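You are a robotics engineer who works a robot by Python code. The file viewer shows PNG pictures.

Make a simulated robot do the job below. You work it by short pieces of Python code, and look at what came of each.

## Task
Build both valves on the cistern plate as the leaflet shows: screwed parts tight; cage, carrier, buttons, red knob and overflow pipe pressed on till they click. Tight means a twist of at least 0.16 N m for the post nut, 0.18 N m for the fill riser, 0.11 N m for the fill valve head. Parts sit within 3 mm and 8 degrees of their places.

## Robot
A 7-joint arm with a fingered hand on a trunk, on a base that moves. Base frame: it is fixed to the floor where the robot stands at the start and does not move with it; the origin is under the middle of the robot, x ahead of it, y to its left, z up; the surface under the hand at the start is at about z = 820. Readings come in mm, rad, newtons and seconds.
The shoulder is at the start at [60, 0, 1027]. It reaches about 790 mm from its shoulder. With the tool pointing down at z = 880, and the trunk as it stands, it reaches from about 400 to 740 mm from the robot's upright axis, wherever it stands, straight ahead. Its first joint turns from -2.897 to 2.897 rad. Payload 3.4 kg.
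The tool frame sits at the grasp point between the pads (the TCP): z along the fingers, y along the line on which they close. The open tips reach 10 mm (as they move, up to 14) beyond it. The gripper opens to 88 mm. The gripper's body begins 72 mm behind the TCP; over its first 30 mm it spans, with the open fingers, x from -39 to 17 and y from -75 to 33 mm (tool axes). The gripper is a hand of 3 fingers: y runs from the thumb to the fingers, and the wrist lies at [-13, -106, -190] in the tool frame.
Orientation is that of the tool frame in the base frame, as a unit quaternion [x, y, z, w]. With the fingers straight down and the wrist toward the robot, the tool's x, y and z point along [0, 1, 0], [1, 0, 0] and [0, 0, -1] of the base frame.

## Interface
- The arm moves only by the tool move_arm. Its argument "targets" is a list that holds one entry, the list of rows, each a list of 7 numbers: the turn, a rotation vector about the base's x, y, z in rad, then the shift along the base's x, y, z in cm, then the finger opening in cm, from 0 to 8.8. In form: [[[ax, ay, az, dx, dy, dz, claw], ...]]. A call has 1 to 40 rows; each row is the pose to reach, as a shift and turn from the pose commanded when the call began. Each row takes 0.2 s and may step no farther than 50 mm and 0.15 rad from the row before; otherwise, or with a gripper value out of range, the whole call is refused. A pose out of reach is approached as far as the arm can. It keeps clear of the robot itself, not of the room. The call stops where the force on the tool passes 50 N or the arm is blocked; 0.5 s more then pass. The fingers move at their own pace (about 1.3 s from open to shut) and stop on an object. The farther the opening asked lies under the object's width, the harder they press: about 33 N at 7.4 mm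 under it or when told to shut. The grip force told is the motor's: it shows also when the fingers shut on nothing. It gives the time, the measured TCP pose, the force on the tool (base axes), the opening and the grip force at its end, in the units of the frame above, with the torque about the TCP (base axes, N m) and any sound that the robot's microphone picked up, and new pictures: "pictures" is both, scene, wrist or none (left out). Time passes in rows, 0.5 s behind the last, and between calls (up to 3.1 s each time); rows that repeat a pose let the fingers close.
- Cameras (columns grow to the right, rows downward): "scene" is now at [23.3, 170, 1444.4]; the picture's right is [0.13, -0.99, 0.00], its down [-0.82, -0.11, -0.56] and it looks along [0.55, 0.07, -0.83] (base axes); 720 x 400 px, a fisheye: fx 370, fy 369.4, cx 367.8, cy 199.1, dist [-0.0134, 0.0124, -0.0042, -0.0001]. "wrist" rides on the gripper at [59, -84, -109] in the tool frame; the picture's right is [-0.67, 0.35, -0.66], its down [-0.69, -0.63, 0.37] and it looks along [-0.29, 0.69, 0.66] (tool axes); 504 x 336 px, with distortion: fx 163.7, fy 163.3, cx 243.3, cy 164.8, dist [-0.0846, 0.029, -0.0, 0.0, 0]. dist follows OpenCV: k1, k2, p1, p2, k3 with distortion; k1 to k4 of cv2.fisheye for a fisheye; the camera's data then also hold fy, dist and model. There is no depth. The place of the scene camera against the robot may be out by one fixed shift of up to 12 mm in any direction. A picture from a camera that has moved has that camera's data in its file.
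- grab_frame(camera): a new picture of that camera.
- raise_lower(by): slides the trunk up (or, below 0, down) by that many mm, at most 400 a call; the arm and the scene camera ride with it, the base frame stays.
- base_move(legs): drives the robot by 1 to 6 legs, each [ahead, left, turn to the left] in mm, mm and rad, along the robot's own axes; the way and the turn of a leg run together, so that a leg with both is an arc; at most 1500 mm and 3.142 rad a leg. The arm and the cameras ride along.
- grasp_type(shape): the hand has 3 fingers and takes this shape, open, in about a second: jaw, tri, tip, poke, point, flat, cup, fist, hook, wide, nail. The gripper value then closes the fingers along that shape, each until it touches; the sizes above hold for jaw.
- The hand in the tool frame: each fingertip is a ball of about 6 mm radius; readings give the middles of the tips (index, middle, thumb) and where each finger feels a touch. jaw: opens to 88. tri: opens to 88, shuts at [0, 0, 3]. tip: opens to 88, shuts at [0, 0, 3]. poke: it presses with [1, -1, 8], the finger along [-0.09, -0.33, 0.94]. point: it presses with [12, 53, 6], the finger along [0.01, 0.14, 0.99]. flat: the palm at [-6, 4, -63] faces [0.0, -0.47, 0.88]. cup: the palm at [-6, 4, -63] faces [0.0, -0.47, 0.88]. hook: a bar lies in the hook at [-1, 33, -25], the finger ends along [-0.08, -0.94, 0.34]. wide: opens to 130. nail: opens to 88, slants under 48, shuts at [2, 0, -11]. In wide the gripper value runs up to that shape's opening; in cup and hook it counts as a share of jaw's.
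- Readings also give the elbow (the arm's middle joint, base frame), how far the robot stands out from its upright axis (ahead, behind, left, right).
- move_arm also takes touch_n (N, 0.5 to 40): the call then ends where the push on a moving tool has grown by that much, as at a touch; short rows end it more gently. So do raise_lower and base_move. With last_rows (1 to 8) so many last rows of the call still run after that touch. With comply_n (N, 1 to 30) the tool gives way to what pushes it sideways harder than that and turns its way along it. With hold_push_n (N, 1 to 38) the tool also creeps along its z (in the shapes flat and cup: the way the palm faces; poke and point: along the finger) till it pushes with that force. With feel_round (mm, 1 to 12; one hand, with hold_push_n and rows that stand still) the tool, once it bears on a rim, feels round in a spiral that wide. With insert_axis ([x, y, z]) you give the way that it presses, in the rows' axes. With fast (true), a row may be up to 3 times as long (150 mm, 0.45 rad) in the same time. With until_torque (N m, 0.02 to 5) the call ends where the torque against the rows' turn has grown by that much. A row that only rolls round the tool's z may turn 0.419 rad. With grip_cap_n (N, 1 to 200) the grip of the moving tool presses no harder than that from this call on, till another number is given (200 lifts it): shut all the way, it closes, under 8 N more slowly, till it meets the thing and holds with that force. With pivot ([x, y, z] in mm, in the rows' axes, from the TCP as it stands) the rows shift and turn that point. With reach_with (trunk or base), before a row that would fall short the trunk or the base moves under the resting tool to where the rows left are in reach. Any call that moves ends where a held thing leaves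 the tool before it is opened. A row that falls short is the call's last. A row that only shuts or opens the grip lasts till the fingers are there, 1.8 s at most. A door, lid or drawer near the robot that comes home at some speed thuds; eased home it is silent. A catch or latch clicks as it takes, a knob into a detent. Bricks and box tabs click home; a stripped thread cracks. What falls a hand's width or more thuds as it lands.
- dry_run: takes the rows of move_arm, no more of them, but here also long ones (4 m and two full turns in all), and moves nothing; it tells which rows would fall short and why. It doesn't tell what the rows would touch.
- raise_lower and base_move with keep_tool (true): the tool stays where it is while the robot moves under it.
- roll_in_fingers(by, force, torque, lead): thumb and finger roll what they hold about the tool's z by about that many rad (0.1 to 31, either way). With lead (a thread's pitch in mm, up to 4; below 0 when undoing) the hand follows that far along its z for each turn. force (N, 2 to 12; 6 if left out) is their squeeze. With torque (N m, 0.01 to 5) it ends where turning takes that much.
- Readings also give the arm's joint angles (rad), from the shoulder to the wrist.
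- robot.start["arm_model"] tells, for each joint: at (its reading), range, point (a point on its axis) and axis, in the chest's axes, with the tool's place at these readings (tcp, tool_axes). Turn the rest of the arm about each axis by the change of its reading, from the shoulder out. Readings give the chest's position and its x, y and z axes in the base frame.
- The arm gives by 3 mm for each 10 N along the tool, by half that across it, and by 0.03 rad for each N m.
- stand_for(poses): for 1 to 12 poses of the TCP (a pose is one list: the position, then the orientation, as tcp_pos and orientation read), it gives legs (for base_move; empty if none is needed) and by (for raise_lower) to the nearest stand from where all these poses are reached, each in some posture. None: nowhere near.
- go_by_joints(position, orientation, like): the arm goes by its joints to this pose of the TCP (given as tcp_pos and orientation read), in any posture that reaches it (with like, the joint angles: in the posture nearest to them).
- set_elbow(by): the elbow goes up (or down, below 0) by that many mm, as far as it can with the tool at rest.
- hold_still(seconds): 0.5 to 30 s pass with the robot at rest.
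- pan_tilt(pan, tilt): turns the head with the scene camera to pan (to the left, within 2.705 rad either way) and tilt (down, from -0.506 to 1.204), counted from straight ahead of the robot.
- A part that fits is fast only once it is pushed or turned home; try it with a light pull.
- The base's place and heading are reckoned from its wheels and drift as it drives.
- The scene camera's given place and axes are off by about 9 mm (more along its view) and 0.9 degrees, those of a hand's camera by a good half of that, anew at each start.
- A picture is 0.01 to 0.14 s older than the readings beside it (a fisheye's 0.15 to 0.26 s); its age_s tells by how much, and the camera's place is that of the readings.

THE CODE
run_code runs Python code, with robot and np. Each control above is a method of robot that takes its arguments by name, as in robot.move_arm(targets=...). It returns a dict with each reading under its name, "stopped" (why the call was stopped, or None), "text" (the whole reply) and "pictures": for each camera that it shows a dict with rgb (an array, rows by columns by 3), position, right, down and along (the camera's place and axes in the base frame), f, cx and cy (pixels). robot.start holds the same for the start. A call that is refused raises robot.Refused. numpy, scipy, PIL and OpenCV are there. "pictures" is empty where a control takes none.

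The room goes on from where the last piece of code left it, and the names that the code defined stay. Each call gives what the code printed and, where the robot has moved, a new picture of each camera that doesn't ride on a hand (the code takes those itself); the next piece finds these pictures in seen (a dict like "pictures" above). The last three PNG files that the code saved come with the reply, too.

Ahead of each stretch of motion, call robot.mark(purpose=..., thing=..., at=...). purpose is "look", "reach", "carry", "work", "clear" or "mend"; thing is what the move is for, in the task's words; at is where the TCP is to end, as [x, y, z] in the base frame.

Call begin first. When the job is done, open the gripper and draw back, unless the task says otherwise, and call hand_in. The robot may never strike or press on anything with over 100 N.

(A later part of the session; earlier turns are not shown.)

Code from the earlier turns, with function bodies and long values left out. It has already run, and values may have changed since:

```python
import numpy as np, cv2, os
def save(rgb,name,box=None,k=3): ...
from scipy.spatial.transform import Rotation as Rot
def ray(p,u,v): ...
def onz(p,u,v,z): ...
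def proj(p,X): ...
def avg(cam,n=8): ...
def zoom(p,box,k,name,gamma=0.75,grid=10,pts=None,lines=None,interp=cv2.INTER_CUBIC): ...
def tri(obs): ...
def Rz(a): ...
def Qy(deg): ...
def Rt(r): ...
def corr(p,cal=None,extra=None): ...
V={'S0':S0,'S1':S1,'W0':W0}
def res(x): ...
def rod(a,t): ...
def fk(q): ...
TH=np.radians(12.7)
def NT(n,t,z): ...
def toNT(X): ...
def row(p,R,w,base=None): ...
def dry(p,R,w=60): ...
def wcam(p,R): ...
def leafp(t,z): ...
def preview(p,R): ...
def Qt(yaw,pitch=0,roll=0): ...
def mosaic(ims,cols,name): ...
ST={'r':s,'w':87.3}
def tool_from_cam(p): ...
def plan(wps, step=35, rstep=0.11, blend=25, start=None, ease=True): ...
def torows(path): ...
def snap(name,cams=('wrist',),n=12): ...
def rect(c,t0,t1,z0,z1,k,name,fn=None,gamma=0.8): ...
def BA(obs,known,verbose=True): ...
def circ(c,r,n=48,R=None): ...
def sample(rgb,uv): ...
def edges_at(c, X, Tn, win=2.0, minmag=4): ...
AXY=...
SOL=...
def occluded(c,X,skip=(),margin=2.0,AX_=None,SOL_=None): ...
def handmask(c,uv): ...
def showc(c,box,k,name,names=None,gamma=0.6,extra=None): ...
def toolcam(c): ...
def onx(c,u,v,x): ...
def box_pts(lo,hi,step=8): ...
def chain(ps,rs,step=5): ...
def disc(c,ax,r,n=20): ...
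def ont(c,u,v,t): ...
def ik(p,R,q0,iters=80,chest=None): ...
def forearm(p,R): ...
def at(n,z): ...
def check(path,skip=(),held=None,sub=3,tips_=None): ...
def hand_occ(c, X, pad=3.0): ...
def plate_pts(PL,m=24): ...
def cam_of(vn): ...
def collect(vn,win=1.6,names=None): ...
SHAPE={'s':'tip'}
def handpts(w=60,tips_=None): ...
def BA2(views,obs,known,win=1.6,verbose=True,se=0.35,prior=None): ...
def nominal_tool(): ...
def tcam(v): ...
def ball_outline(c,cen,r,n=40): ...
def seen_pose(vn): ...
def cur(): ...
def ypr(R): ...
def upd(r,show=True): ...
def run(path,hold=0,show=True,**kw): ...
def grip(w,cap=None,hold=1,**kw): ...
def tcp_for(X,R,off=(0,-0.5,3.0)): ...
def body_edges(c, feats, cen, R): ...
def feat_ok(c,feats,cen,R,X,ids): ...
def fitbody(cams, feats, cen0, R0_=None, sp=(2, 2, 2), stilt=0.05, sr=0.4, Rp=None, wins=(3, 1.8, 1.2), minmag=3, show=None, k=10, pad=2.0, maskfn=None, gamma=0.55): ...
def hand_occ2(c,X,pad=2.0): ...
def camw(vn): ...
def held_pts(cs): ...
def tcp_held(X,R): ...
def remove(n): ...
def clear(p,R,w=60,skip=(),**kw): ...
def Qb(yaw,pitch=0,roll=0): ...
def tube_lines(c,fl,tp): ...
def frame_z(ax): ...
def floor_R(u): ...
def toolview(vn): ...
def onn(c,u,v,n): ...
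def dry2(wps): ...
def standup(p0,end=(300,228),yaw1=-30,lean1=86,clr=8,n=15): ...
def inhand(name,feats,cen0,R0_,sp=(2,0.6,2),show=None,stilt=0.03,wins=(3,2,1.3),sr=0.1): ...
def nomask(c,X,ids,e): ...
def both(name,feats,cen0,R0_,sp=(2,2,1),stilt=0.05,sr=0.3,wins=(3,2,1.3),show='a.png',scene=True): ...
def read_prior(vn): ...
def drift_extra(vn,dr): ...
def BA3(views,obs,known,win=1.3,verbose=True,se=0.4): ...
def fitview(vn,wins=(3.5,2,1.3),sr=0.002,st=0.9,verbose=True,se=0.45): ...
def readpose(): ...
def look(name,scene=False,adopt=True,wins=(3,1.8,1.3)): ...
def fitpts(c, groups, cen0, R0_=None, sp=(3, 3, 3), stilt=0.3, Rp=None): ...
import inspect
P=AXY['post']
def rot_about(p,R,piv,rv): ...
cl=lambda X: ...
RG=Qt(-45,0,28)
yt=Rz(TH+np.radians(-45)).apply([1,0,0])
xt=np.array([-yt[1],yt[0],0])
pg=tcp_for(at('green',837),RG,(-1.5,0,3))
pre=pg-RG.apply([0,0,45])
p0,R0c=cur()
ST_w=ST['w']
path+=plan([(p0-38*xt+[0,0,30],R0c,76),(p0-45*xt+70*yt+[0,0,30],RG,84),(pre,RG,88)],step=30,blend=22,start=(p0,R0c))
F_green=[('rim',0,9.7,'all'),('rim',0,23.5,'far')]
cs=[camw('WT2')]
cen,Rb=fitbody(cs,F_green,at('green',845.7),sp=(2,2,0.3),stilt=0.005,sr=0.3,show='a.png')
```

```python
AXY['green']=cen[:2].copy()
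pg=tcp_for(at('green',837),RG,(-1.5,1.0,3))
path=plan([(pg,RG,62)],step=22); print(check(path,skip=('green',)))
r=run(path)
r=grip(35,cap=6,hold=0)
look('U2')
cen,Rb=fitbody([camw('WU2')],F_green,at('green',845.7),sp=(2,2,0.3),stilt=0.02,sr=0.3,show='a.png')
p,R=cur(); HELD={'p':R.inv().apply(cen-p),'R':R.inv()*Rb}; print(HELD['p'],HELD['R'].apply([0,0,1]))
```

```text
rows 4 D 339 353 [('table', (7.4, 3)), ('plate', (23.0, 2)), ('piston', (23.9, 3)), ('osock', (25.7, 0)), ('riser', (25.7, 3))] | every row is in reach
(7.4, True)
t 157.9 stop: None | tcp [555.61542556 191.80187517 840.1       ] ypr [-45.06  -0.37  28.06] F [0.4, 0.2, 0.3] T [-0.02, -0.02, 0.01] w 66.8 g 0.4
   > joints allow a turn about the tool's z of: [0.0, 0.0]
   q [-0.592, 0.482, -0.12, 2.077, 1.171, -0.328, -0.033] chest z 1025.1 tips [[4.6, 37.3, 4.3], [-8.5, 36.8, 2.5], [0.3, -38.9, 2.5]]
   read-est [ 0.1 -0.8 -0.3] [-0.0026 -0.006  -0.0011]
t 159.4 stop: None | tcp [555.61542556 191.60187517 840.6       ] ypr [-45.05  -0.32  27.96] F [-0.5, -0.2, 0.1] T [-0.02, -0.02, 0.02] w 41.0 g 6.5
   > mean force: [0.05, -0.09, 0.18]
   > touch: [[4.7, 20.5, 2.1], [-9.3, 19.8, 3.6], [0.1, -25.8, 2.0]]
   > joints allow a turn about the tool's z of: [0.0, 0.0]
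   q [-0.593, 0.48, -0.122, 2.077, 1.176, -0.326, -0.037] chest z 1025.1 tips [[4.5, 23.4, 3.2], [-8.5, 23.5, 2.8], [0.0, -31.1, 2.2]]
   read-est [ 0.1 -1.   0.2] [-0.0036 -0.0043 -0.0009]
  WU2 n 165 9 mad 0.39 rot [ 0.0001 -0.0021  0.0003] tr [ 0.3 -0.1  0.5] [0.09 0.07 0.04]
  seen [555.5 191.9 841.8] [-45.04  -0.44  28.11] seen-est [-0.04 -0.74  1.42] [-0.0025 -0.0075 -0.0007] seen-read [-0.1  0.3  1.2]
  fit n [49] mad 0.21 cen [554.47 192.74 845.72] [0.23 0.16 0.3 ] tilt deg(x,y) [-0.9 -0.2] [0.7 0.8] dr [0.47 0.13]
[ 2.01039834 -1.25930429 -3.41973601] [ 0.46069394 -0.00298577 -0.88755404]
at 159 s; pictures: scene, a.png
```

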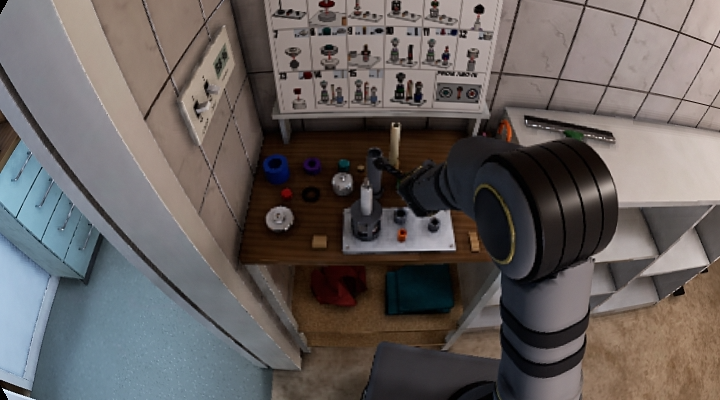

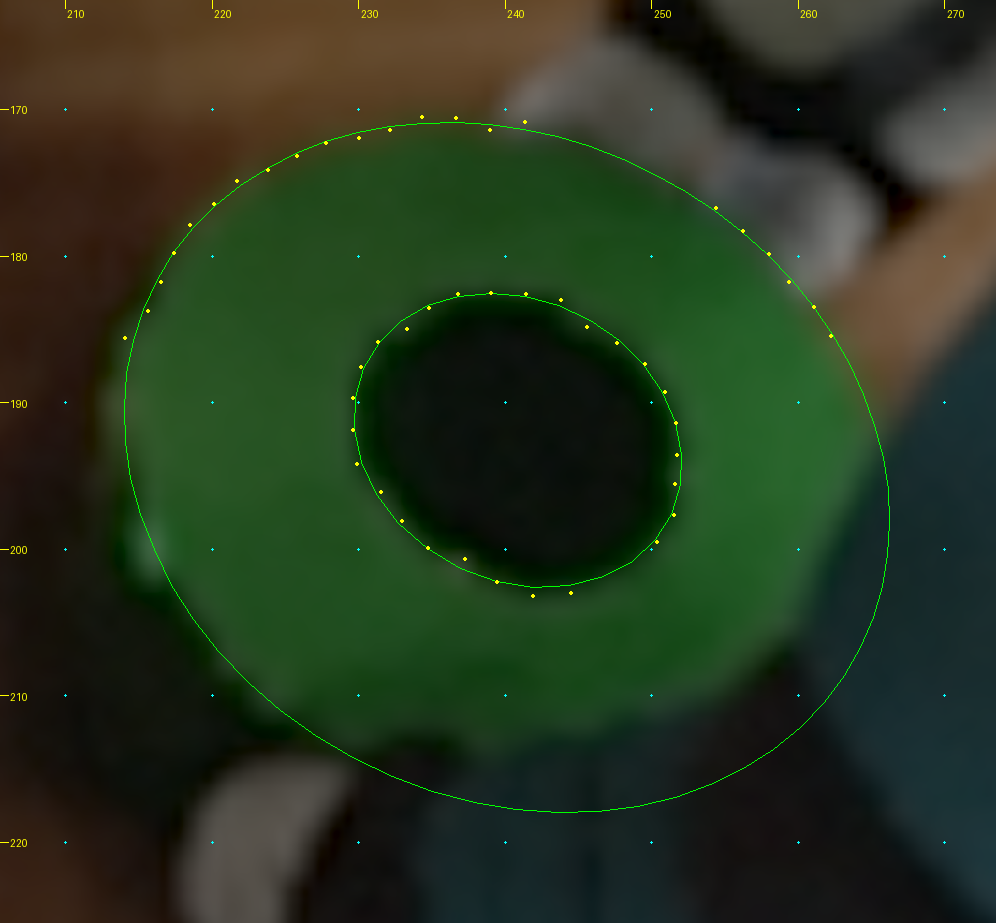

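```python
remove('green'); HG=25.7
hp=held_pts([(23.6,-HG,0)])
p0,R0c=cur(); pa=tcp_held([*P,983+9+HG],RG)
path=plan([(p0+[0,0,45]-8*xt,RG,35),(np.r_[(0.45*pa+0.55*p0)[:2],pa[2]-5]-22*xt,RG,35),(pa+[0,0,6]+20*yt,RG,35),(pa,RG,35)],step=26,blend=20)
print(check(path,held=hp))
robot.mark(purpose='carry',thing='green ring',at=[float(v) for v in tcp_held([*P,920],RG)])
r=run(path)
look('V2',scene=True); p,R=cur()
cen,Rb=fitbody([camw('WV2')],F_green,p+R.apply(HELD['p']),R*HELD['R'],sp=(2,2,0.5),stilt=0.04,sr=0.3,show='a.png')
print('off',(cen[:2]-P)@xt[:2],(cen[:2]-P)@yt[:2],'in tool',R.inv().apply(cen-p),(R.inv()*Rb).apply([0,0,1]))
zoom(V['WV2'],(180,140,300,270),7,'b.png',gamma=0.6)
```

```text
rows 12 D 331 351 [('table', (3.2, 0)), ('post', (11.6, 10)), ('under', (24.2, 0)), ('piston', (24.6, 0)), ('plate', (30.2, 0))] | every row is in reach
(3.2, True)
t 162.3 stop: None | tcp [ 431.71542556  254.60187517 1013.1       ] ypr [-45.2   -0.27  27.7 ] F [0.0, -0.1, 0.5] T [0.02, 0.02, 0.02] w 40.4 g 5.7
   > touch: [[5.3, 20.2, 3.1], [-8.3, 19.5, 3.5], [-0.8, -25.8, 2.6]]
   > joints allow a turn about the tool's z of: [4.887, -0.698]
   q [-0.752, -0.12, 0.115, 2.173, 2.238, -0.749, -0.963] chest z 1025.1 tips [[4.5, 23.4, 3.2], [-9.3, 23.9, 4.2], [0.0, -29.2, 3.0]]
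   read-est [-1.4 -1.3 -0.6] [-0.0069 -0.0012 -0.0035]
  WV2 n 231 13 mad 0.19 rot [ 0.0004 -0.0009 -0.0006] tr [ 1.   0.7 -0.1] [0.42 0.42 0.25]
  seen [ 432.   255.4 1013. ] [-45.19  -0.29  27.72] seen-est [-1.04 -0.5  -0.75] [-0.0068 -0.0017 -0.0033] seen-read [ 0.3  0.8 -0.1]
  fit n [49] mad 0.21 cen [ 430.95  256.5  1016.99] [0.32 0.21 0.48] tilt deg(x,y) [-0.3 -1.5] [0.8 0.8] dr [ 0.51 -0.01]
off -0.781294753394108 -0.8651283571626854 in tool [ 2.18229986 -1.48874395 -3.38037966] [ 0.44252651  0.01562086 -0.89661936]
at 162 s; pictures: scene, a.png, b.png
```

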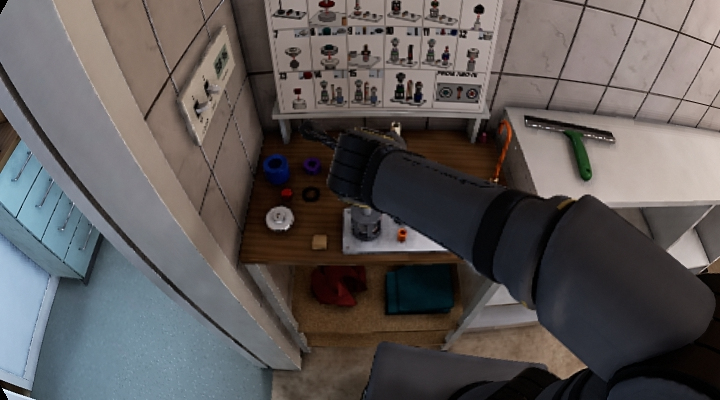

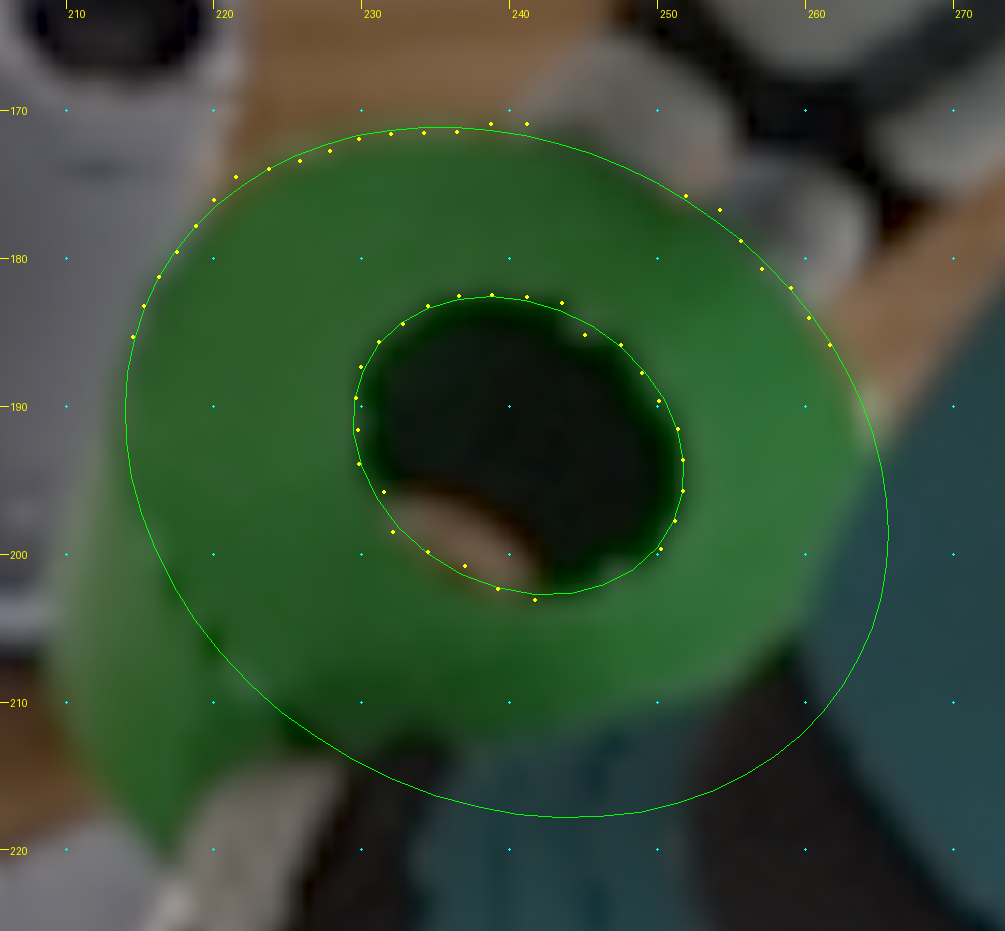

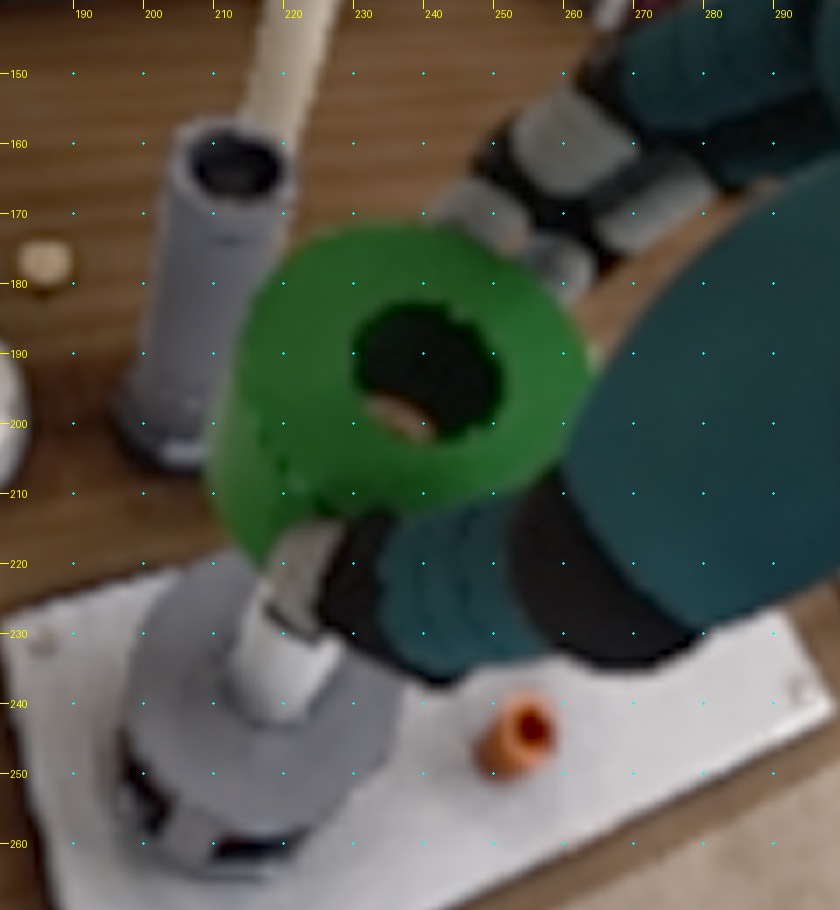

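```python
HELD={'p':R.inv().apply(cen-p),'R':R.inv()*Rot.from_rotvec(Rb.as_rotvec()*0.6)}
RG2=HELD['R'].inv(); RG2=Rot.from_rotvec(np.cross((R*HELD['R']).apply([0,0,1]),[0,0,1.]))*R
f=lambda zb: tcp_held([*P,zb+HG],RG2)
path=[(f(z),RG2,35) for z in (987,981,975,970,966,963.5,961,958,954,948,940,932,924,916,908,902,898,895.5,893.5,891.5)]
print(ypr(RG2)); print(check(path[:-3],skip=()))
r=run(path,touch_n=2.5)
look('W2',scene=True); p,R=cur(); print('ring bottom',p+R.apply(HELD['p'])-[0,0,HG])
zoom(V['WW2'],(180,120,300,270),6,'b.png',gamma=0.6)
```

```text
[-45.18  -0.65  26.85]
rows 17 D 303 332 [('piston', (6.1, 10)), ('post', (11.4, 5)), ('cage2', (13.6, 16)), ('riser', (55.8, 14)), ('seat', (60.3, 16))] | every row is in reach
(6.1, True)
t 164.7 stop: stopped in row 9: the force on the tool changed by as much as was asked; the commanded pose now lies on the row's line, as far along as the tool got | tcp [433.81542556 255.70187517 984.7       ] ypr [-45.26  -0.08  27.11] F [0.7, 0.8, 0.6] T [0.03, -0.01, 0.01] w 40.5 g 6.1
   > touch: [[5.1, 20.2, 3.4], [-8.6, 20.0, 4.5], [-0.3, -26.3, 2.7]]
   > joints allow a turn about the tool's z of: [4.887, -0.524]
   > stopped in row 9: the force on the tool changed by as much as was asked; the commanded pose now lies on the row's line, as far along as the tool got
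   q [-0.745, -0.061, 0.126, 2.208, 2.154, -0.707, -0.859] chest z 1025.0 tips [[4.5, 23.4, 3.2], [-9.3, 23.9, 4.2], [1.5, -29.8, 3.4]]
  WW2 n 238 13 mad 0.18 rot [-0.0013  0.0003  0.0013] tr [ 0.9  0.4 -0.8] [0.38 0.38 0.22]
  seen [434.1 256.2 983.9] [-45.07  -0.15  26.99] seen-est [ 0.29  0.45 -0.83] [-0.0025  0.0001  0.0034] seen-read [ 0.3  0.5 -0.8]
ring bottom [433.0584772  257.30284944 962.17270562]
at 165 s; pictures: scene, b.png
```

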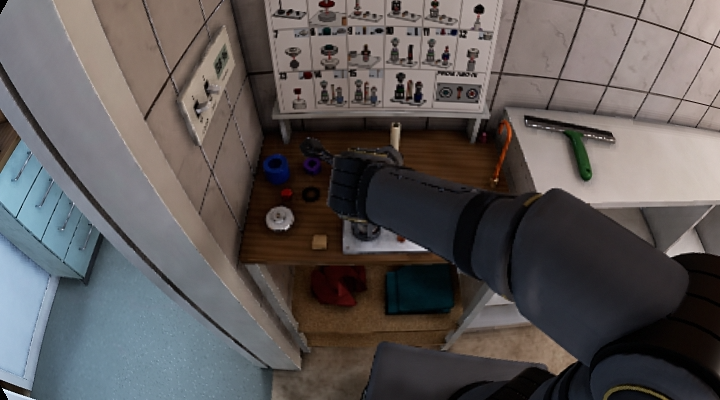

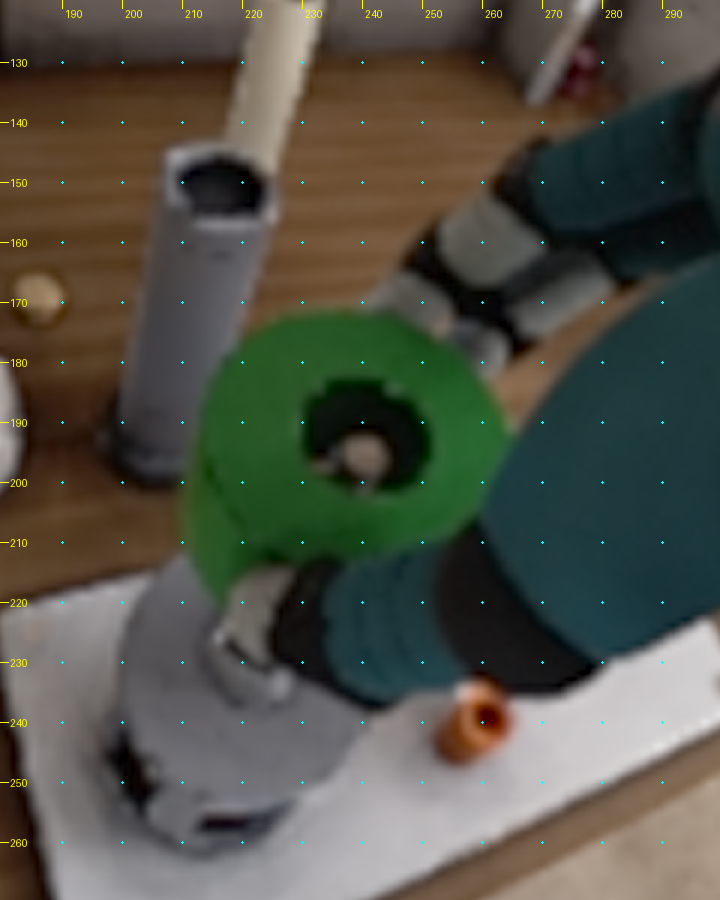

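```python
c=camw('WW2')
F_g2=[('rim',0,10.1,'all'),('rim',0,23.6,'far'),('side',-24,-3,23.6)]
cen,Rb=fitbody([c],F_g2,p+R.apply(HELD['p']),R*HELD['R'],sp=(2,2,0.5),stilt=0.08,sr=0.15,show='a.png')
ax=Rb.apply([0,0,1]); bot=cen-HG*ax
print('top off',(cen[:2]-P)@xt[:2],(cen[:2]-P)@yt[:2],'bottom off',(bot[:2]-P)@xt[:2],(bot[:2]-P)@yt[:2],bot[2],'in tool',R.inv().apply(cen-p),(R.inv()*Rb).apply([0,0,1]))
zoom(c,(222,176,258,208),20,'b.png',gamma=0.5,lines=[cl(circ([*P,983],4,32)),cl(circ(cen,10.1,48,Rb))])
```

```text
fit n [55] mad 0.25 cen [433.29 257.53 988.24] [0.36 0.23 0.54] tilt deg(x,y) [1.8 0.4] [0.6 0.9] dr [-0.02  0.08  0.08]
top off 1.3407948158760972 0.5635942488346595 bottom off 0.7657195791253701 -0.02541294783189314 962.5506453442014 in tool [ 2.63213218 -1.41259089 -3.56040267] [ 0.47350446  0.02551548 -0.88042176]
at 165 s; pictures: a.png, b.png
```

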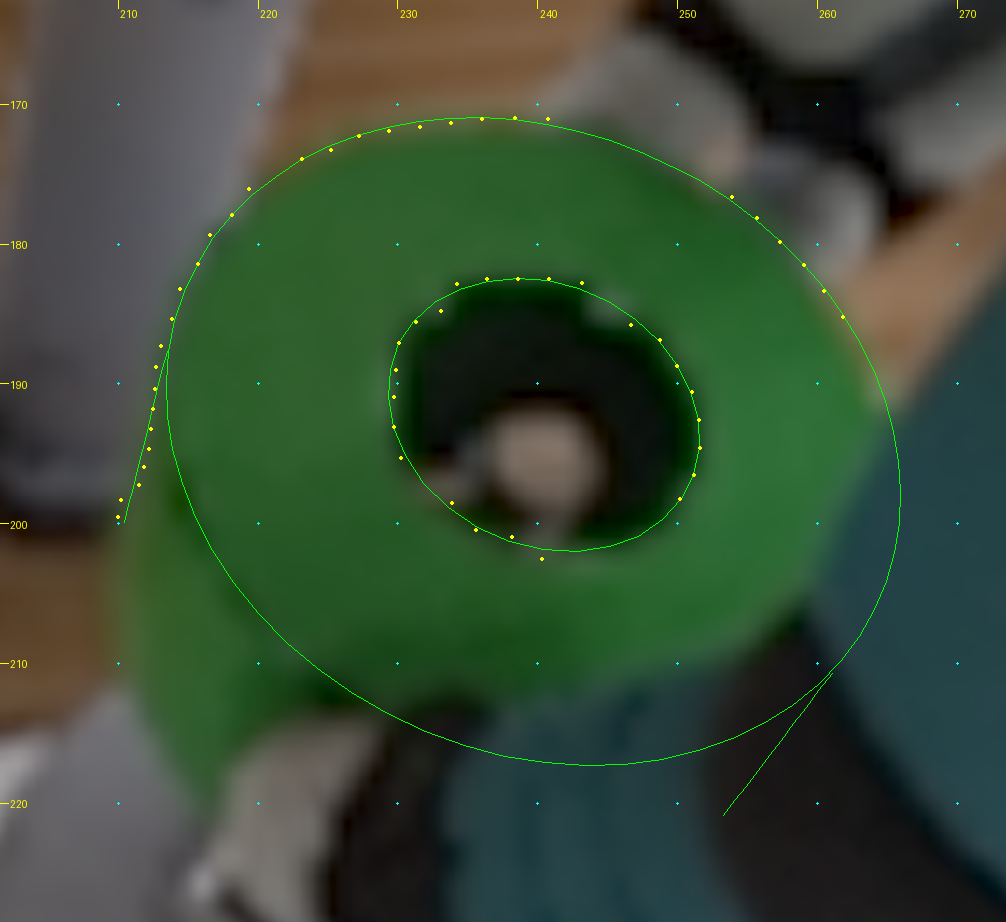

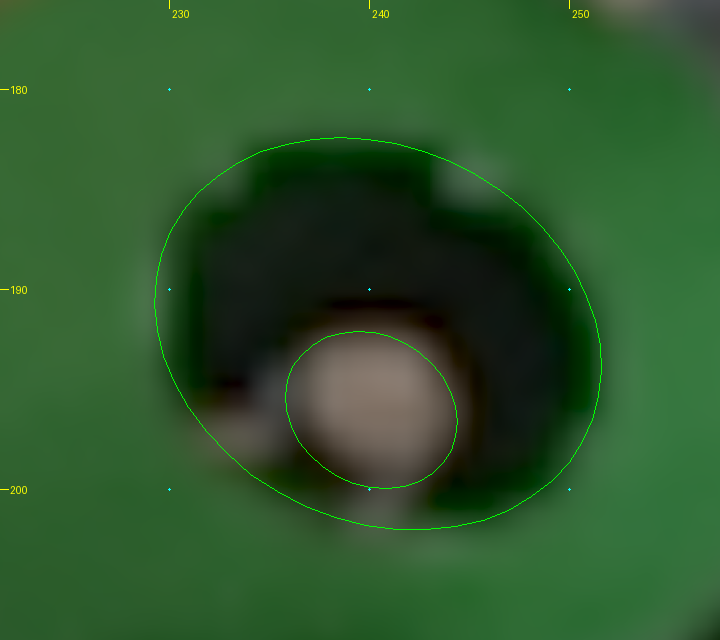

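```python
p0,R0c=cur(); s=-1.6*xt-0.1*yt
path=[(p0+s,R0c,35)]+[(p0+s*(1 if d<7 else 0.8)+[0,0,-d],R0c,35) for d in (1.5,3.5,6.5,11,17,24,32,40,48,55,61,65,67.5,69.5,71.5)]
r=run(path,touch_n=3)
look('X2',scene=True); p,R=cur(); print('ring bottom',p+R.apply(HELD['p'])-[0,0,HG])
zoom(V['WX2'],(180,120,300,270),6,'b.png',gamma=0.6)
```

```text
t 169.4 stop: stopped in row 16: the force on the tool changed by as much as was asked; the commanded pose now lies on the row's line, as far along as the tool got | tcp [431.81542556 254.40187517 913.8       ] ypr [-45.03  -0.18  26.96] F [-1.3, 0.4, 2.5] T [0.02, -0.01, 0.01] w 40.5 g 5.8
   > touch: [[5.2, 20.4, 3.6], [-9.0, 19.7, 3.8], [0.7, -26.0, 3.5]]
   > joints allow a turn about the tool's z of: [4.887, -5.411]
   > stopped in row 16: the force on the tool changed by as much as was asked; the commanded pose now lies on the row's line, as far along as the tool got
   q [-0.744, 0.099, 0.133, 2.295, 1.841, -0.62, -0.48] chest z 1025.1 tips [[4.5, 23.4, 3.2], [-9.3, 23.9, 4.2], [1.5, -29.8, 3.4]]
  WX2 n 220 12 mad 0.22 rot [0.0017 0.0007 0.0006] tr [ 1.9  0.3 -0.6] [0.3  0.34 0.26]
  seen [433.  255.1 913.8] [-45.03  -0.08  27.08] seen-est [1.22 0.71 0.04] [ 0.0027  0.0003 -0.0001] seen-read [1.2 0.7 0. ]
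ring bottom [431.99002561 256.2577479  892.14404901]
at 169 s; pictures: scene, b.png
```

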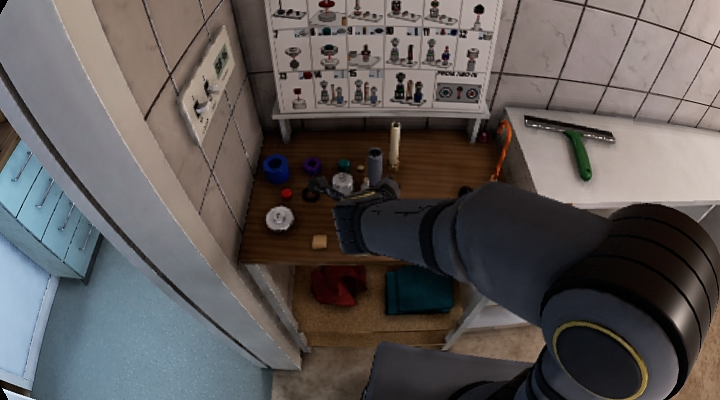

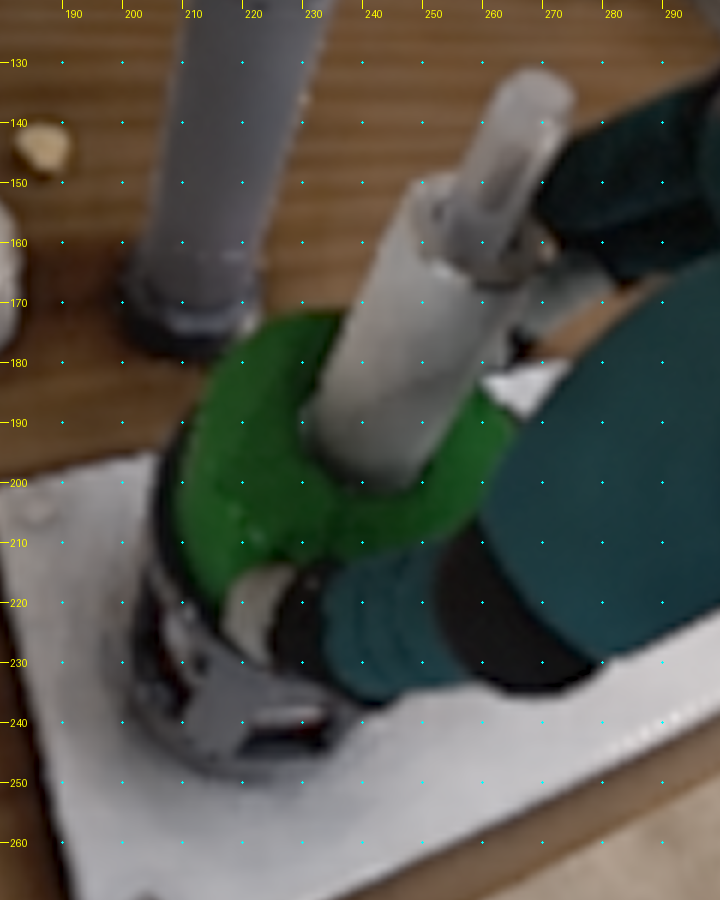

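```python
SOL['green2']=[(23.7,893,919)]; AXY['green2']=P.copy()
for yaw in (-60,-45,-30,-15):
  for lean in (12,20,27):
    R=Qt(yaw,0,lean); pg=tcp_for(at('purple',830.5),R,(-1.5,0,3)); pp=tcp_for([*P,929],R,(-1.5,0,3))
    print(yaw,lean,clear(pg,R,56,skip=('purple',)),clear(pp,R,36,top=3))
```

```text
-60 12 ([('table', 2.9), ('wallL', 9.1), ('panel', 12.0)], 575) ([('post', 1.5), ('green2', 3.5), ('piston', 8.2)], 383)
-60 20 ([('table', 1.9), ('blue', 13.3), ('teal', 14.6)], 550) ([('green2', 2.5), ('post', 7.4), ('piston', 8.2)], 356)
-60 27 ([('table', 1.0), ('teal', 12.5), ('blue', 13.4)], 529) ([('green2', 1.6), ('piston', 8.2), ('post', 13.1)], 334)
-45 12 ([('table', 2.9), ('wallL', 15.2), ('blue', 18.8)], 547) ([('post', 1.5), ('green2', 3.5), ('piston', 8.2)], 355)
-45 20 ([('table', 1.9), ('teal', 18.2), ('blue', 18.9)], 522) ([('green2', 2.5), ('post', 7.4), ('piston', 8.2)], 329)
-45 27 ([('table', 1.0), ('teal', 14.7), ('blue', 19.0)], 502) ([('green2', 1.6), ('piston', 8.2), ('post', 13.1)], 306)
-30 12 ([('table', 2.9), ('ledge', 19.5), ('washer', 23.5)], 524) ([('post', 1.5), ('green2', 3.5), ('piston', 8.2)], 333)
-30 20 ([('table', 1.9), ('washer', 22.8), ('under', 22.9)], 501) ([('green2', 2.5), ('post', 7.4), ('piston', 8.2)], 309)
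-30 27 ([('table', 1.0), ('teal', 21.4), ('washer', 21.9)], 483) ([('green2', 1.6), ('piston', 8.2), ('post', 13.1)], 288)
-15 12 ([('table', 2.9), ('ledge', 16.8), ('washer', 17.4)], 508) ([('post', 1.5), ('green2', 3.5), ('piston', 8.2)], 319)
-15 20 ([('table', 1.9), ('washer', 17.3), ('ledge', 20.6)], 490) ([('green2', 2.5), ('post', 7.4), ('piston', 8.2)], 300)
-15 27 ([('table', 1.0), ('post', 7.0), ('piston', 16.3)], 476) ([('green2', 1.6), ('piston', 8.2), ('post', 13.1)], 284)
at 169 s; pictures: none, as the robot has not moved
```

```python
RP=Qt(-35,0,20); pg=tcp_for(at('purple',832),RP,(-1.5,1,3)); pre=pg+[0,0,42]
p0,R0c=cur()
path=[(p0,R0c,58)]; w0=ST['w']; ST['w']=58
path+=plan([(p0+[0,0,50]-14*xt,R0c,62),(p0+[0,0,90]-6*xt,R0c,62),(p0+[40,55,98],RP,60),(pre+[-15,-15,45],RP,60),(pre,RP,60)],step=34,blend=22,start=(p0,R0c)); ST['w']=w0
print(check(path,skip=('green2',)))
for q in path: print(q[0].round(),clear(*q,top=2))
```

```text
rows 13 D 300 507 [('cage2', (7.6, 0)), ('piston', (7.9, 0)), ('ledge', (10.3, 10)), ('post', (13.2, 0)), ('leaf0', (18.7, 10))] | every row is in reach
(7.6, True)
[433. 255. 914.] ([('green2', 1.7), ('piston', 7.9)], 301)
[430. 251. 932.] ([('green2', 8.9), ('piston', 16.5)], 300)
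[427. 246. 965.] ([('piston', 21.3), ('post', 25.9)], 304)
[431. 251. 995.] ([('post', 26.4), ('piston', 33.8)], 322)
[ 446.  273. 1007.] ([('post', 34.2), ('piston', 45.0)], 353)
[ 466.  300. 1009.] ([('post', 52.9), ('riser', 59.2)], 389)
[485. 323. 998.] ([('riser', 51.5), ('post', 68.9)], 415)
[503. 342. 978.] ([('riser', 48.6), ('panel', 56.8)], 433)
[521. 362. 957.] ([('panel', 41.6), ('ledge', 46.4)], 454)
[539. 382. 936.] ([('ledge', 24.7), ('panel', 26.6)], 476)
[554. 398. 911.] ([('ledge', 10.3), ('leaf0', 18.7)], 494)
[562. 406. 888.] ([('ledge', 10.8), ('leaf0', 19.5)], 503)
[566. 409. 877.] ([('ledge', 11.4), ('leaf0', 19.7)], 507)
at 169 s; pictures: scene
```

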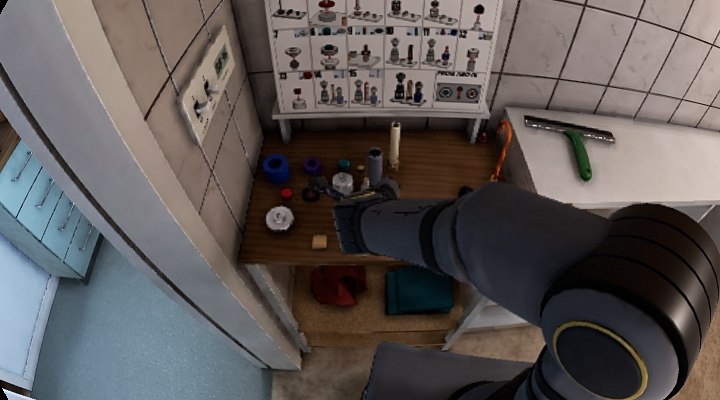

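```python
RP=Qt(-38,0,22); pg=tcp_for(at('purple',832),RP,(-1.5,1,3)); nh=Rz(TH).apply([1,0,0]); th_=Rz(TH).apply([0,1,0]); pre=pg+[0,0,36]-12*nh
path=[(p0,R0c,58)]; w0=ST['w']; ST['w']=58
path+=plan([(p0+[0,0,50]-14*xt,R0c,62),(p0+[0,0,90]-6*xt,R0c,62),(p0+[30,55,96],RP,60),(pre+[0,-5,45]-25*nh,RP,58),(pre,RP,58)],step=34,blend=22,start=(p0,R0c)); ST['w']=w0
ok=check(path,skip=('green2','cage2')); print(clear(pg,RP,56,skip=('purple',),top=5))
if ok[0]>7 and ok[1]:
    robot.mark(purpose='reach',thing='purple ring',at=[float(v) for v in pg])
    r=run(path)
    F_pur=[('rim',0,9.7,'all'),('rim',0,18.7,'far')]
    look('Y2',scene=True)
    cen,Rb=fitbody([camw('WY2')],F_pur,at('purple',837),sp=(2,2,0.3),stilt=0.005,sr=0.4,show='a.png')
    zoom(V['WY2'],(0,0,504,336),2.5,'b.png',grid=50,gamma=0.6)
```

```text
rows 13 D 300 495 [('piston', (7.9, 0)), ('post', (13.2, 0)), ('panel', (20.9, 10)), ('purple', (22.2, 12)), ('blue', (26.1, 12))] | every row is in reach
([('table', 3.1), ('teal', 21.1), ('blue', 21.9), ('under', 24.1), ('washer', 26.3)], 505)
t 173.4 stop: None | tcp [553.21542556 407.60187517 872.1       ] ypr [-38.21  -0.18  21.68] F [-0.5, 0.2, -0.3] T [0.01, 0.02, -0.01] w 59.2 g 0.2
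   > joints allow a turn about the tool's z of: [0.698, -0.524]
   q [-0.81, 0.819, 0.082, 1.314, 2.159, -0.719, -1.045] chest z 1025.2 tips [[4.5, 35.0, 2.8], [-9.4, 34.2, 3.9], [0.3, -35.5, 2.6]]
   read-est [-1.1  1.   0.8] [-0.0063 -0.0005 -0.0037]
  WY2 n 240 8 mad 0.33 rot [-0.0061  0.0022 -0.0027] tr [ 1.9  1.2 -1. ] [0.24 0.22 0.14]
  seen [554.3 407.5 871.1] [-38.32  -0.19  21.37] seen-est [-0.    0.85 -0.29] [-0.0114  0.0018 -0.0056] seen-read [ 1.1 -0.1 -1. ]
  fit n [57] mad 0.16 cen [566.71 408.6  837.  ] [0.21 0.14 0.3 ] tilt deg(x,y) [-0.1  0.1] [0.3 0.3] dr [-0.02  0.1 ]
at 173 s; pictures: scene, a.png, b.png
```

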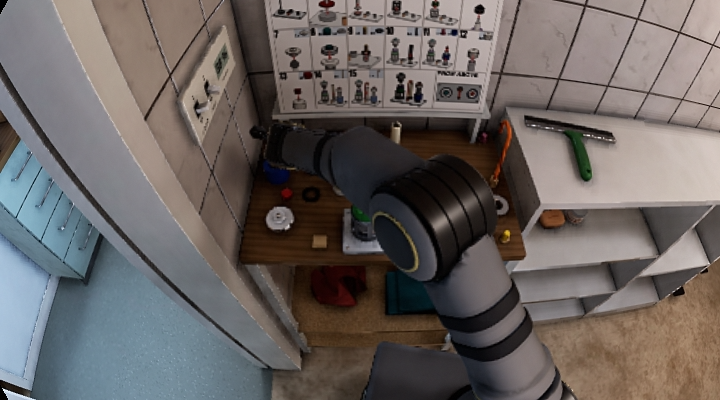

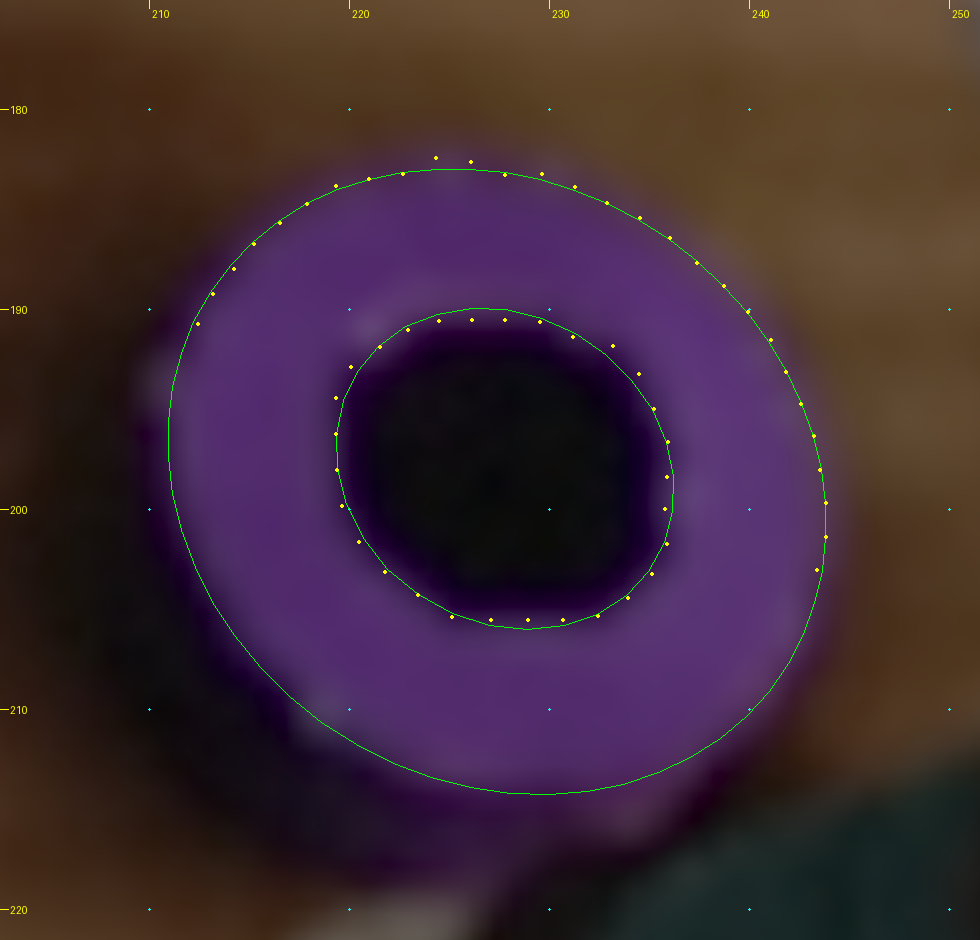

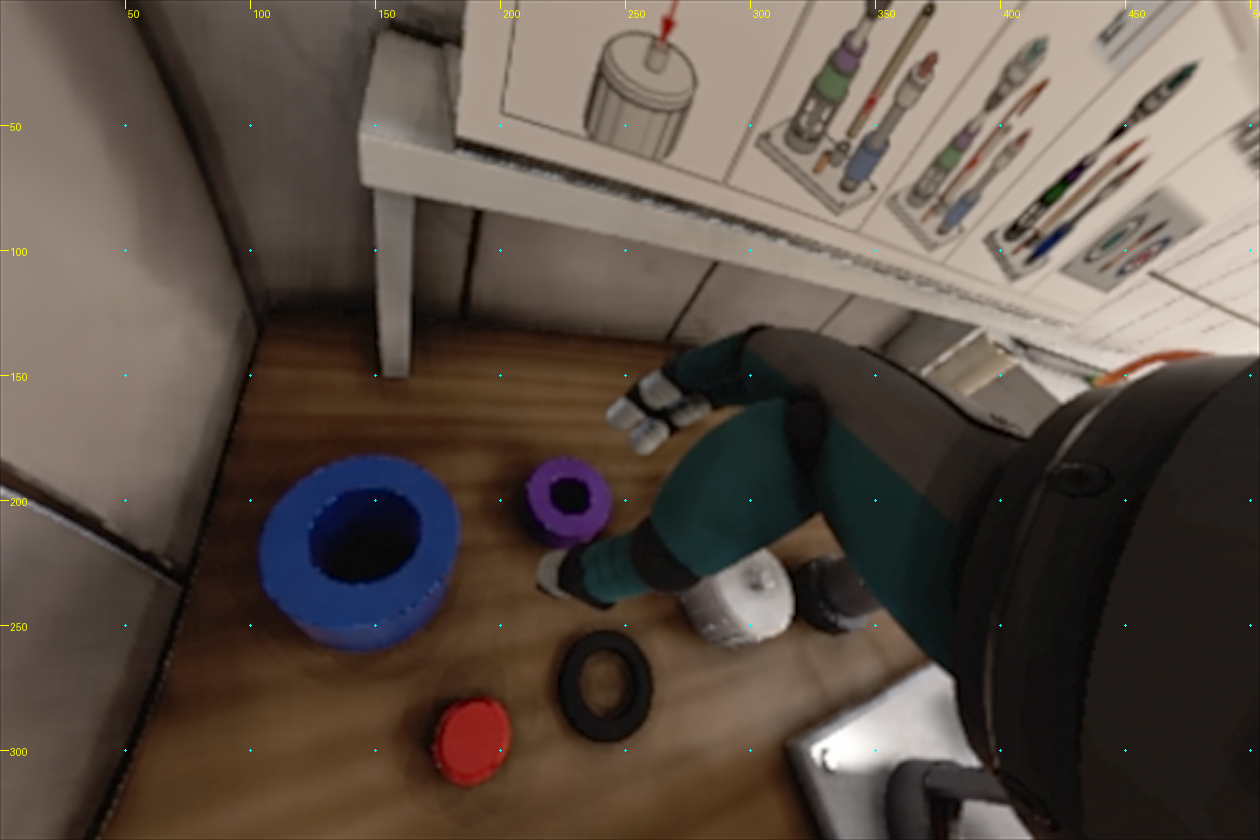

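```python
AXY['purple']=cen[:2].copy()
pg=tcp_for(at('purple',831.5),RP,(-1.5,-0.5,3))
path=plan([(pg+[0,0,18],RP,55),(pg,RP,52)],step=16,blend=8); print(check(path,skip=('purple',)))
r=run(path)
r=grip(26,cap=6,hold=0)
look('Z2')
cen,Rb=fitbody([camw('WZ2')],F_pur,at('purple',837),sp=(2,2,0.3),stilt=0.02,sr=0.3,show='a.png')
p,R=cur(); HELD={'p':R.inv().apply(cen-p),'R':R.inv()*Rb}; print(HELD['p'],HELD['R'].apply([0,0,1]))
```

```text
rows 4 D 498 505 [('table', (2.6, 3)), ('teal', (20.6, 3)), ('ledge', (21.3, 1)), ('blue', (22.8, 1)), ('under', (23.6, 3))] | every row is in reach
(2.6, True)
t 174.8 stop: None | tcp [566.51542556 407.90187517 835.1       ] ypr [-37.72  -0.45  22.41] F [0.0, 0.0, -0.1] T [0.02, 0.02, 0.03] w 53.2 g 0.0
   > joints allow a turn about the tool's z of: [0.698, -0.349]
   q [-0.806, 0.92, 0.058, 1.267, 2.107, -0.653, -0.99] chest z 1025.2 tips [[5.0, 31.9, 3.5], [-9.4, 31.2, 2.8], [0.0, -32.3, 3.2]]
   read-est [-0.8 -0.7  0.3] [ 0.0031 -0.0102  0.0049]
t 175.9 stop: None | tcp [566.41542556 407.80187517 835.        ] ypr [-37.69  -0.3   22.38] F [-0.5, 0.2, -0.7] T [-0.01, -0.01, 0.02] w 33.1 g 6.0
   > mean force: [-0.02, -0.02, 0.15]
   > touch: [[4.9, 18.2, 3.1], [-6.1, 17.3, 3.0], [0.0, -18.1, 2.0]]
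   > joints allow a turn about the tool's z of: [0.698, -0.349]
   q [-0.806, 0.918, 0.056, 1.269, 2.107, -0.653, -0.988] chest z 1025.2 tips [[5.0, 21.6, 3.2], [-9.2, 21.2, 3.2], [0.3, -23.7, 2.5]]
   read-est [-0.9 -0.8  0.2] [ 0.0037 -0.0075  0.0054]
  WZ2 n 213 9 mad 0.42 rot [-0.0009  0.0094 -0.001 ] tr [2.6 0.7 0.2] [0.17 0.12 0.08]
  seen [567.1 408.1 834.3] [-37.76   0.17  22.08] seen-est [-0.17 -0.56 -0.54] [0.0026 0.0021 0.0041] seen-read [ 0.7  0.3 -0.7]
  fit n [44] mad 0.32 cen [567.59 407.71 837.06] [0.27 0.18 0.31] tilt deg(x,y) [ 0.6 -1.7] [1.2 1. ] dr [0.03 0.52]
[ 0.93096864  0.58846239 -2.60874283] [ 0.35403619  0.01859916 -0.93504676]
at 176 s; pictures: scene, a.png
```

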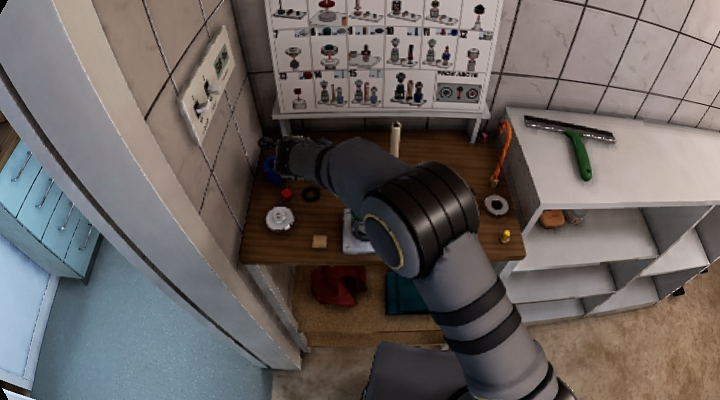

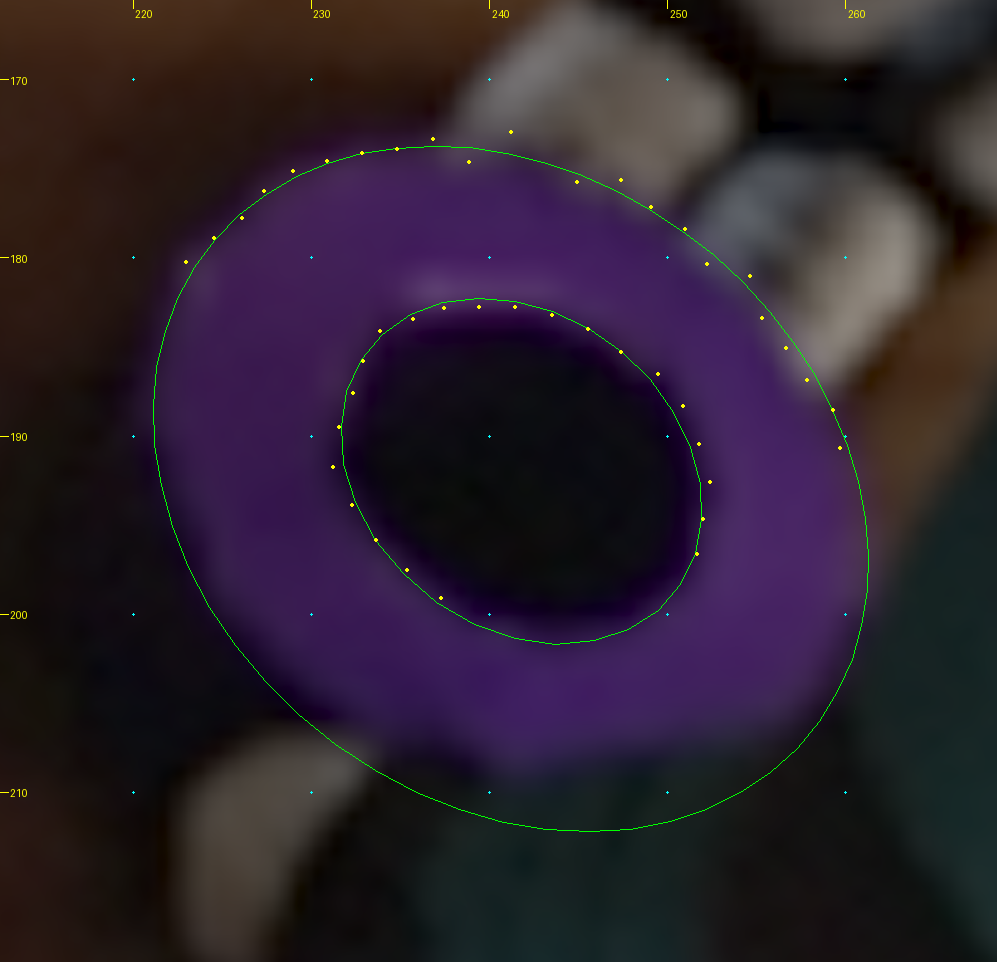

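```python
remove('purple'); HP=17.0
HELD['R']=cur()[1].inv()
hp=held_pts([(18.9,-HP,0)])
p0,R0c=cur(); f=lambda zb: tcp_held([*P,zb+HP],R0c); pa=f(993)
path=plan([(p0+[0,0,35]-6*nh,R0c,26),(p0+[0,0,95]-45*nh-10*th_,R0c,26),(pa+[25,30,14],R0c,26),(pa+[0,0,5],R0c,26),(pa,R0c,26)],step=27,blend=16)
path+=[(f(z),R0c,26) for z in (990,984,976,970,966.5)]
print(check(path,held=hp,skip=('post',)))
robot.mark(purpose='carry',thing='purple ring',at=[float(v) for v in f(919)])
r=run(path)
look('A3',scene=True); p,R=cur(); c=camw('WA3')
cen,Rb=fitbody([c],[('rim',0,9.9,'all'),('rim',0,19,'far'),('side',-15,-2,19)],p+R.apply(HELD['p']),R*HELD['R'],sp=(2,2,0.5),stilt=0.04,sr=0.3,show='a.png')
ax=Rb.apply([0,0,1]); bot=cen-HP*ax
print('top off',(cen[:2]-P)@xt[:2],(cen[:2]-P)@yt[:2],'bottom off',(bot[:2]-P)@xt[:2],(bot[:2]-P)@yt[:2],bot[2],'in tool',R.inv().apply(cen-p),(R.inv()*Rb).apply([0,0,1]))
zoom(c,(205,165,275,245),12,'b.png',gamma=0.5,lines=[cl(circ([*P,983],4,32)),cl(circ([*P,919],9.2,48)),cl(circ([*P,962.5],9.2,48))])
```

```text
rows 18 D 326 503 [('table', (3.8, 0)), ('piston', (8.9, 17)), ('panel', (21.5, 4)), ('teal', (23.3, 0)), ('ledge', (23.6, 1))] | every row is in reach
(3.8, True)
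t 179.9 stop: None | tcp [431.11542556 255.70187517 981.4       ] ypr [-37.7   -0.36  22.47] F [-0.4, 0.1, 0.1] T [-0.01, -0.02, 0.01] w 33.0 g 5.7
   > touch: [[4.4, 18.0, 3.5], [-7.0, 17.5, 3.3], [0.5, -18.9, 2.6]]
   > joints allow a turn about the tool's z of: [4.887, -0.524]
   q [-0.644, -0.07, 0.192, 2.197, 2.243, -0.656, -1.1] chest z 1025.2 tips [[4.3, 20.4, 2.5], [-9.2, 21.2, 3.2], [0.3, -23.7, 2.5]]
   read-est [-0.5 -1.4  0.7] [ 0.0023 -0.0113  0.0011]
  WA3 n 209 11 mad 0.21 rot [ 0.0002 -0.0007 -0.0002] tr [0.7 0.5 0.6] [0.39 0.38 0.22]
  seen [431.3 256.1 982.5] [-37.73  -0.36  22.5 ] seen-est [-0.34 -0.92  1.78] [ 0.0027 -0.0115  0.0006] seen-read [0.2 0.4 1.1]
  fit n [48] mad 0.27 cen [431.92 255.8  985.26] [0.35 0.22 0.47] tilt deg(x,y) [ 4.1 -0.7] [1.  1.1] dr [ 0.04  0.06 -0.17]
top off -0.8527695628153472 0.3302383880632905 bottom off -1.3297703990929584 -0.7973289297823806 968.304701953194 in tool [ 1.02150182  0.75120979 -2.54228258] [ 0.39950086  0.07558373 -0.9136116 ]
at 180 s; pictures: scene, a.png, b.png
```

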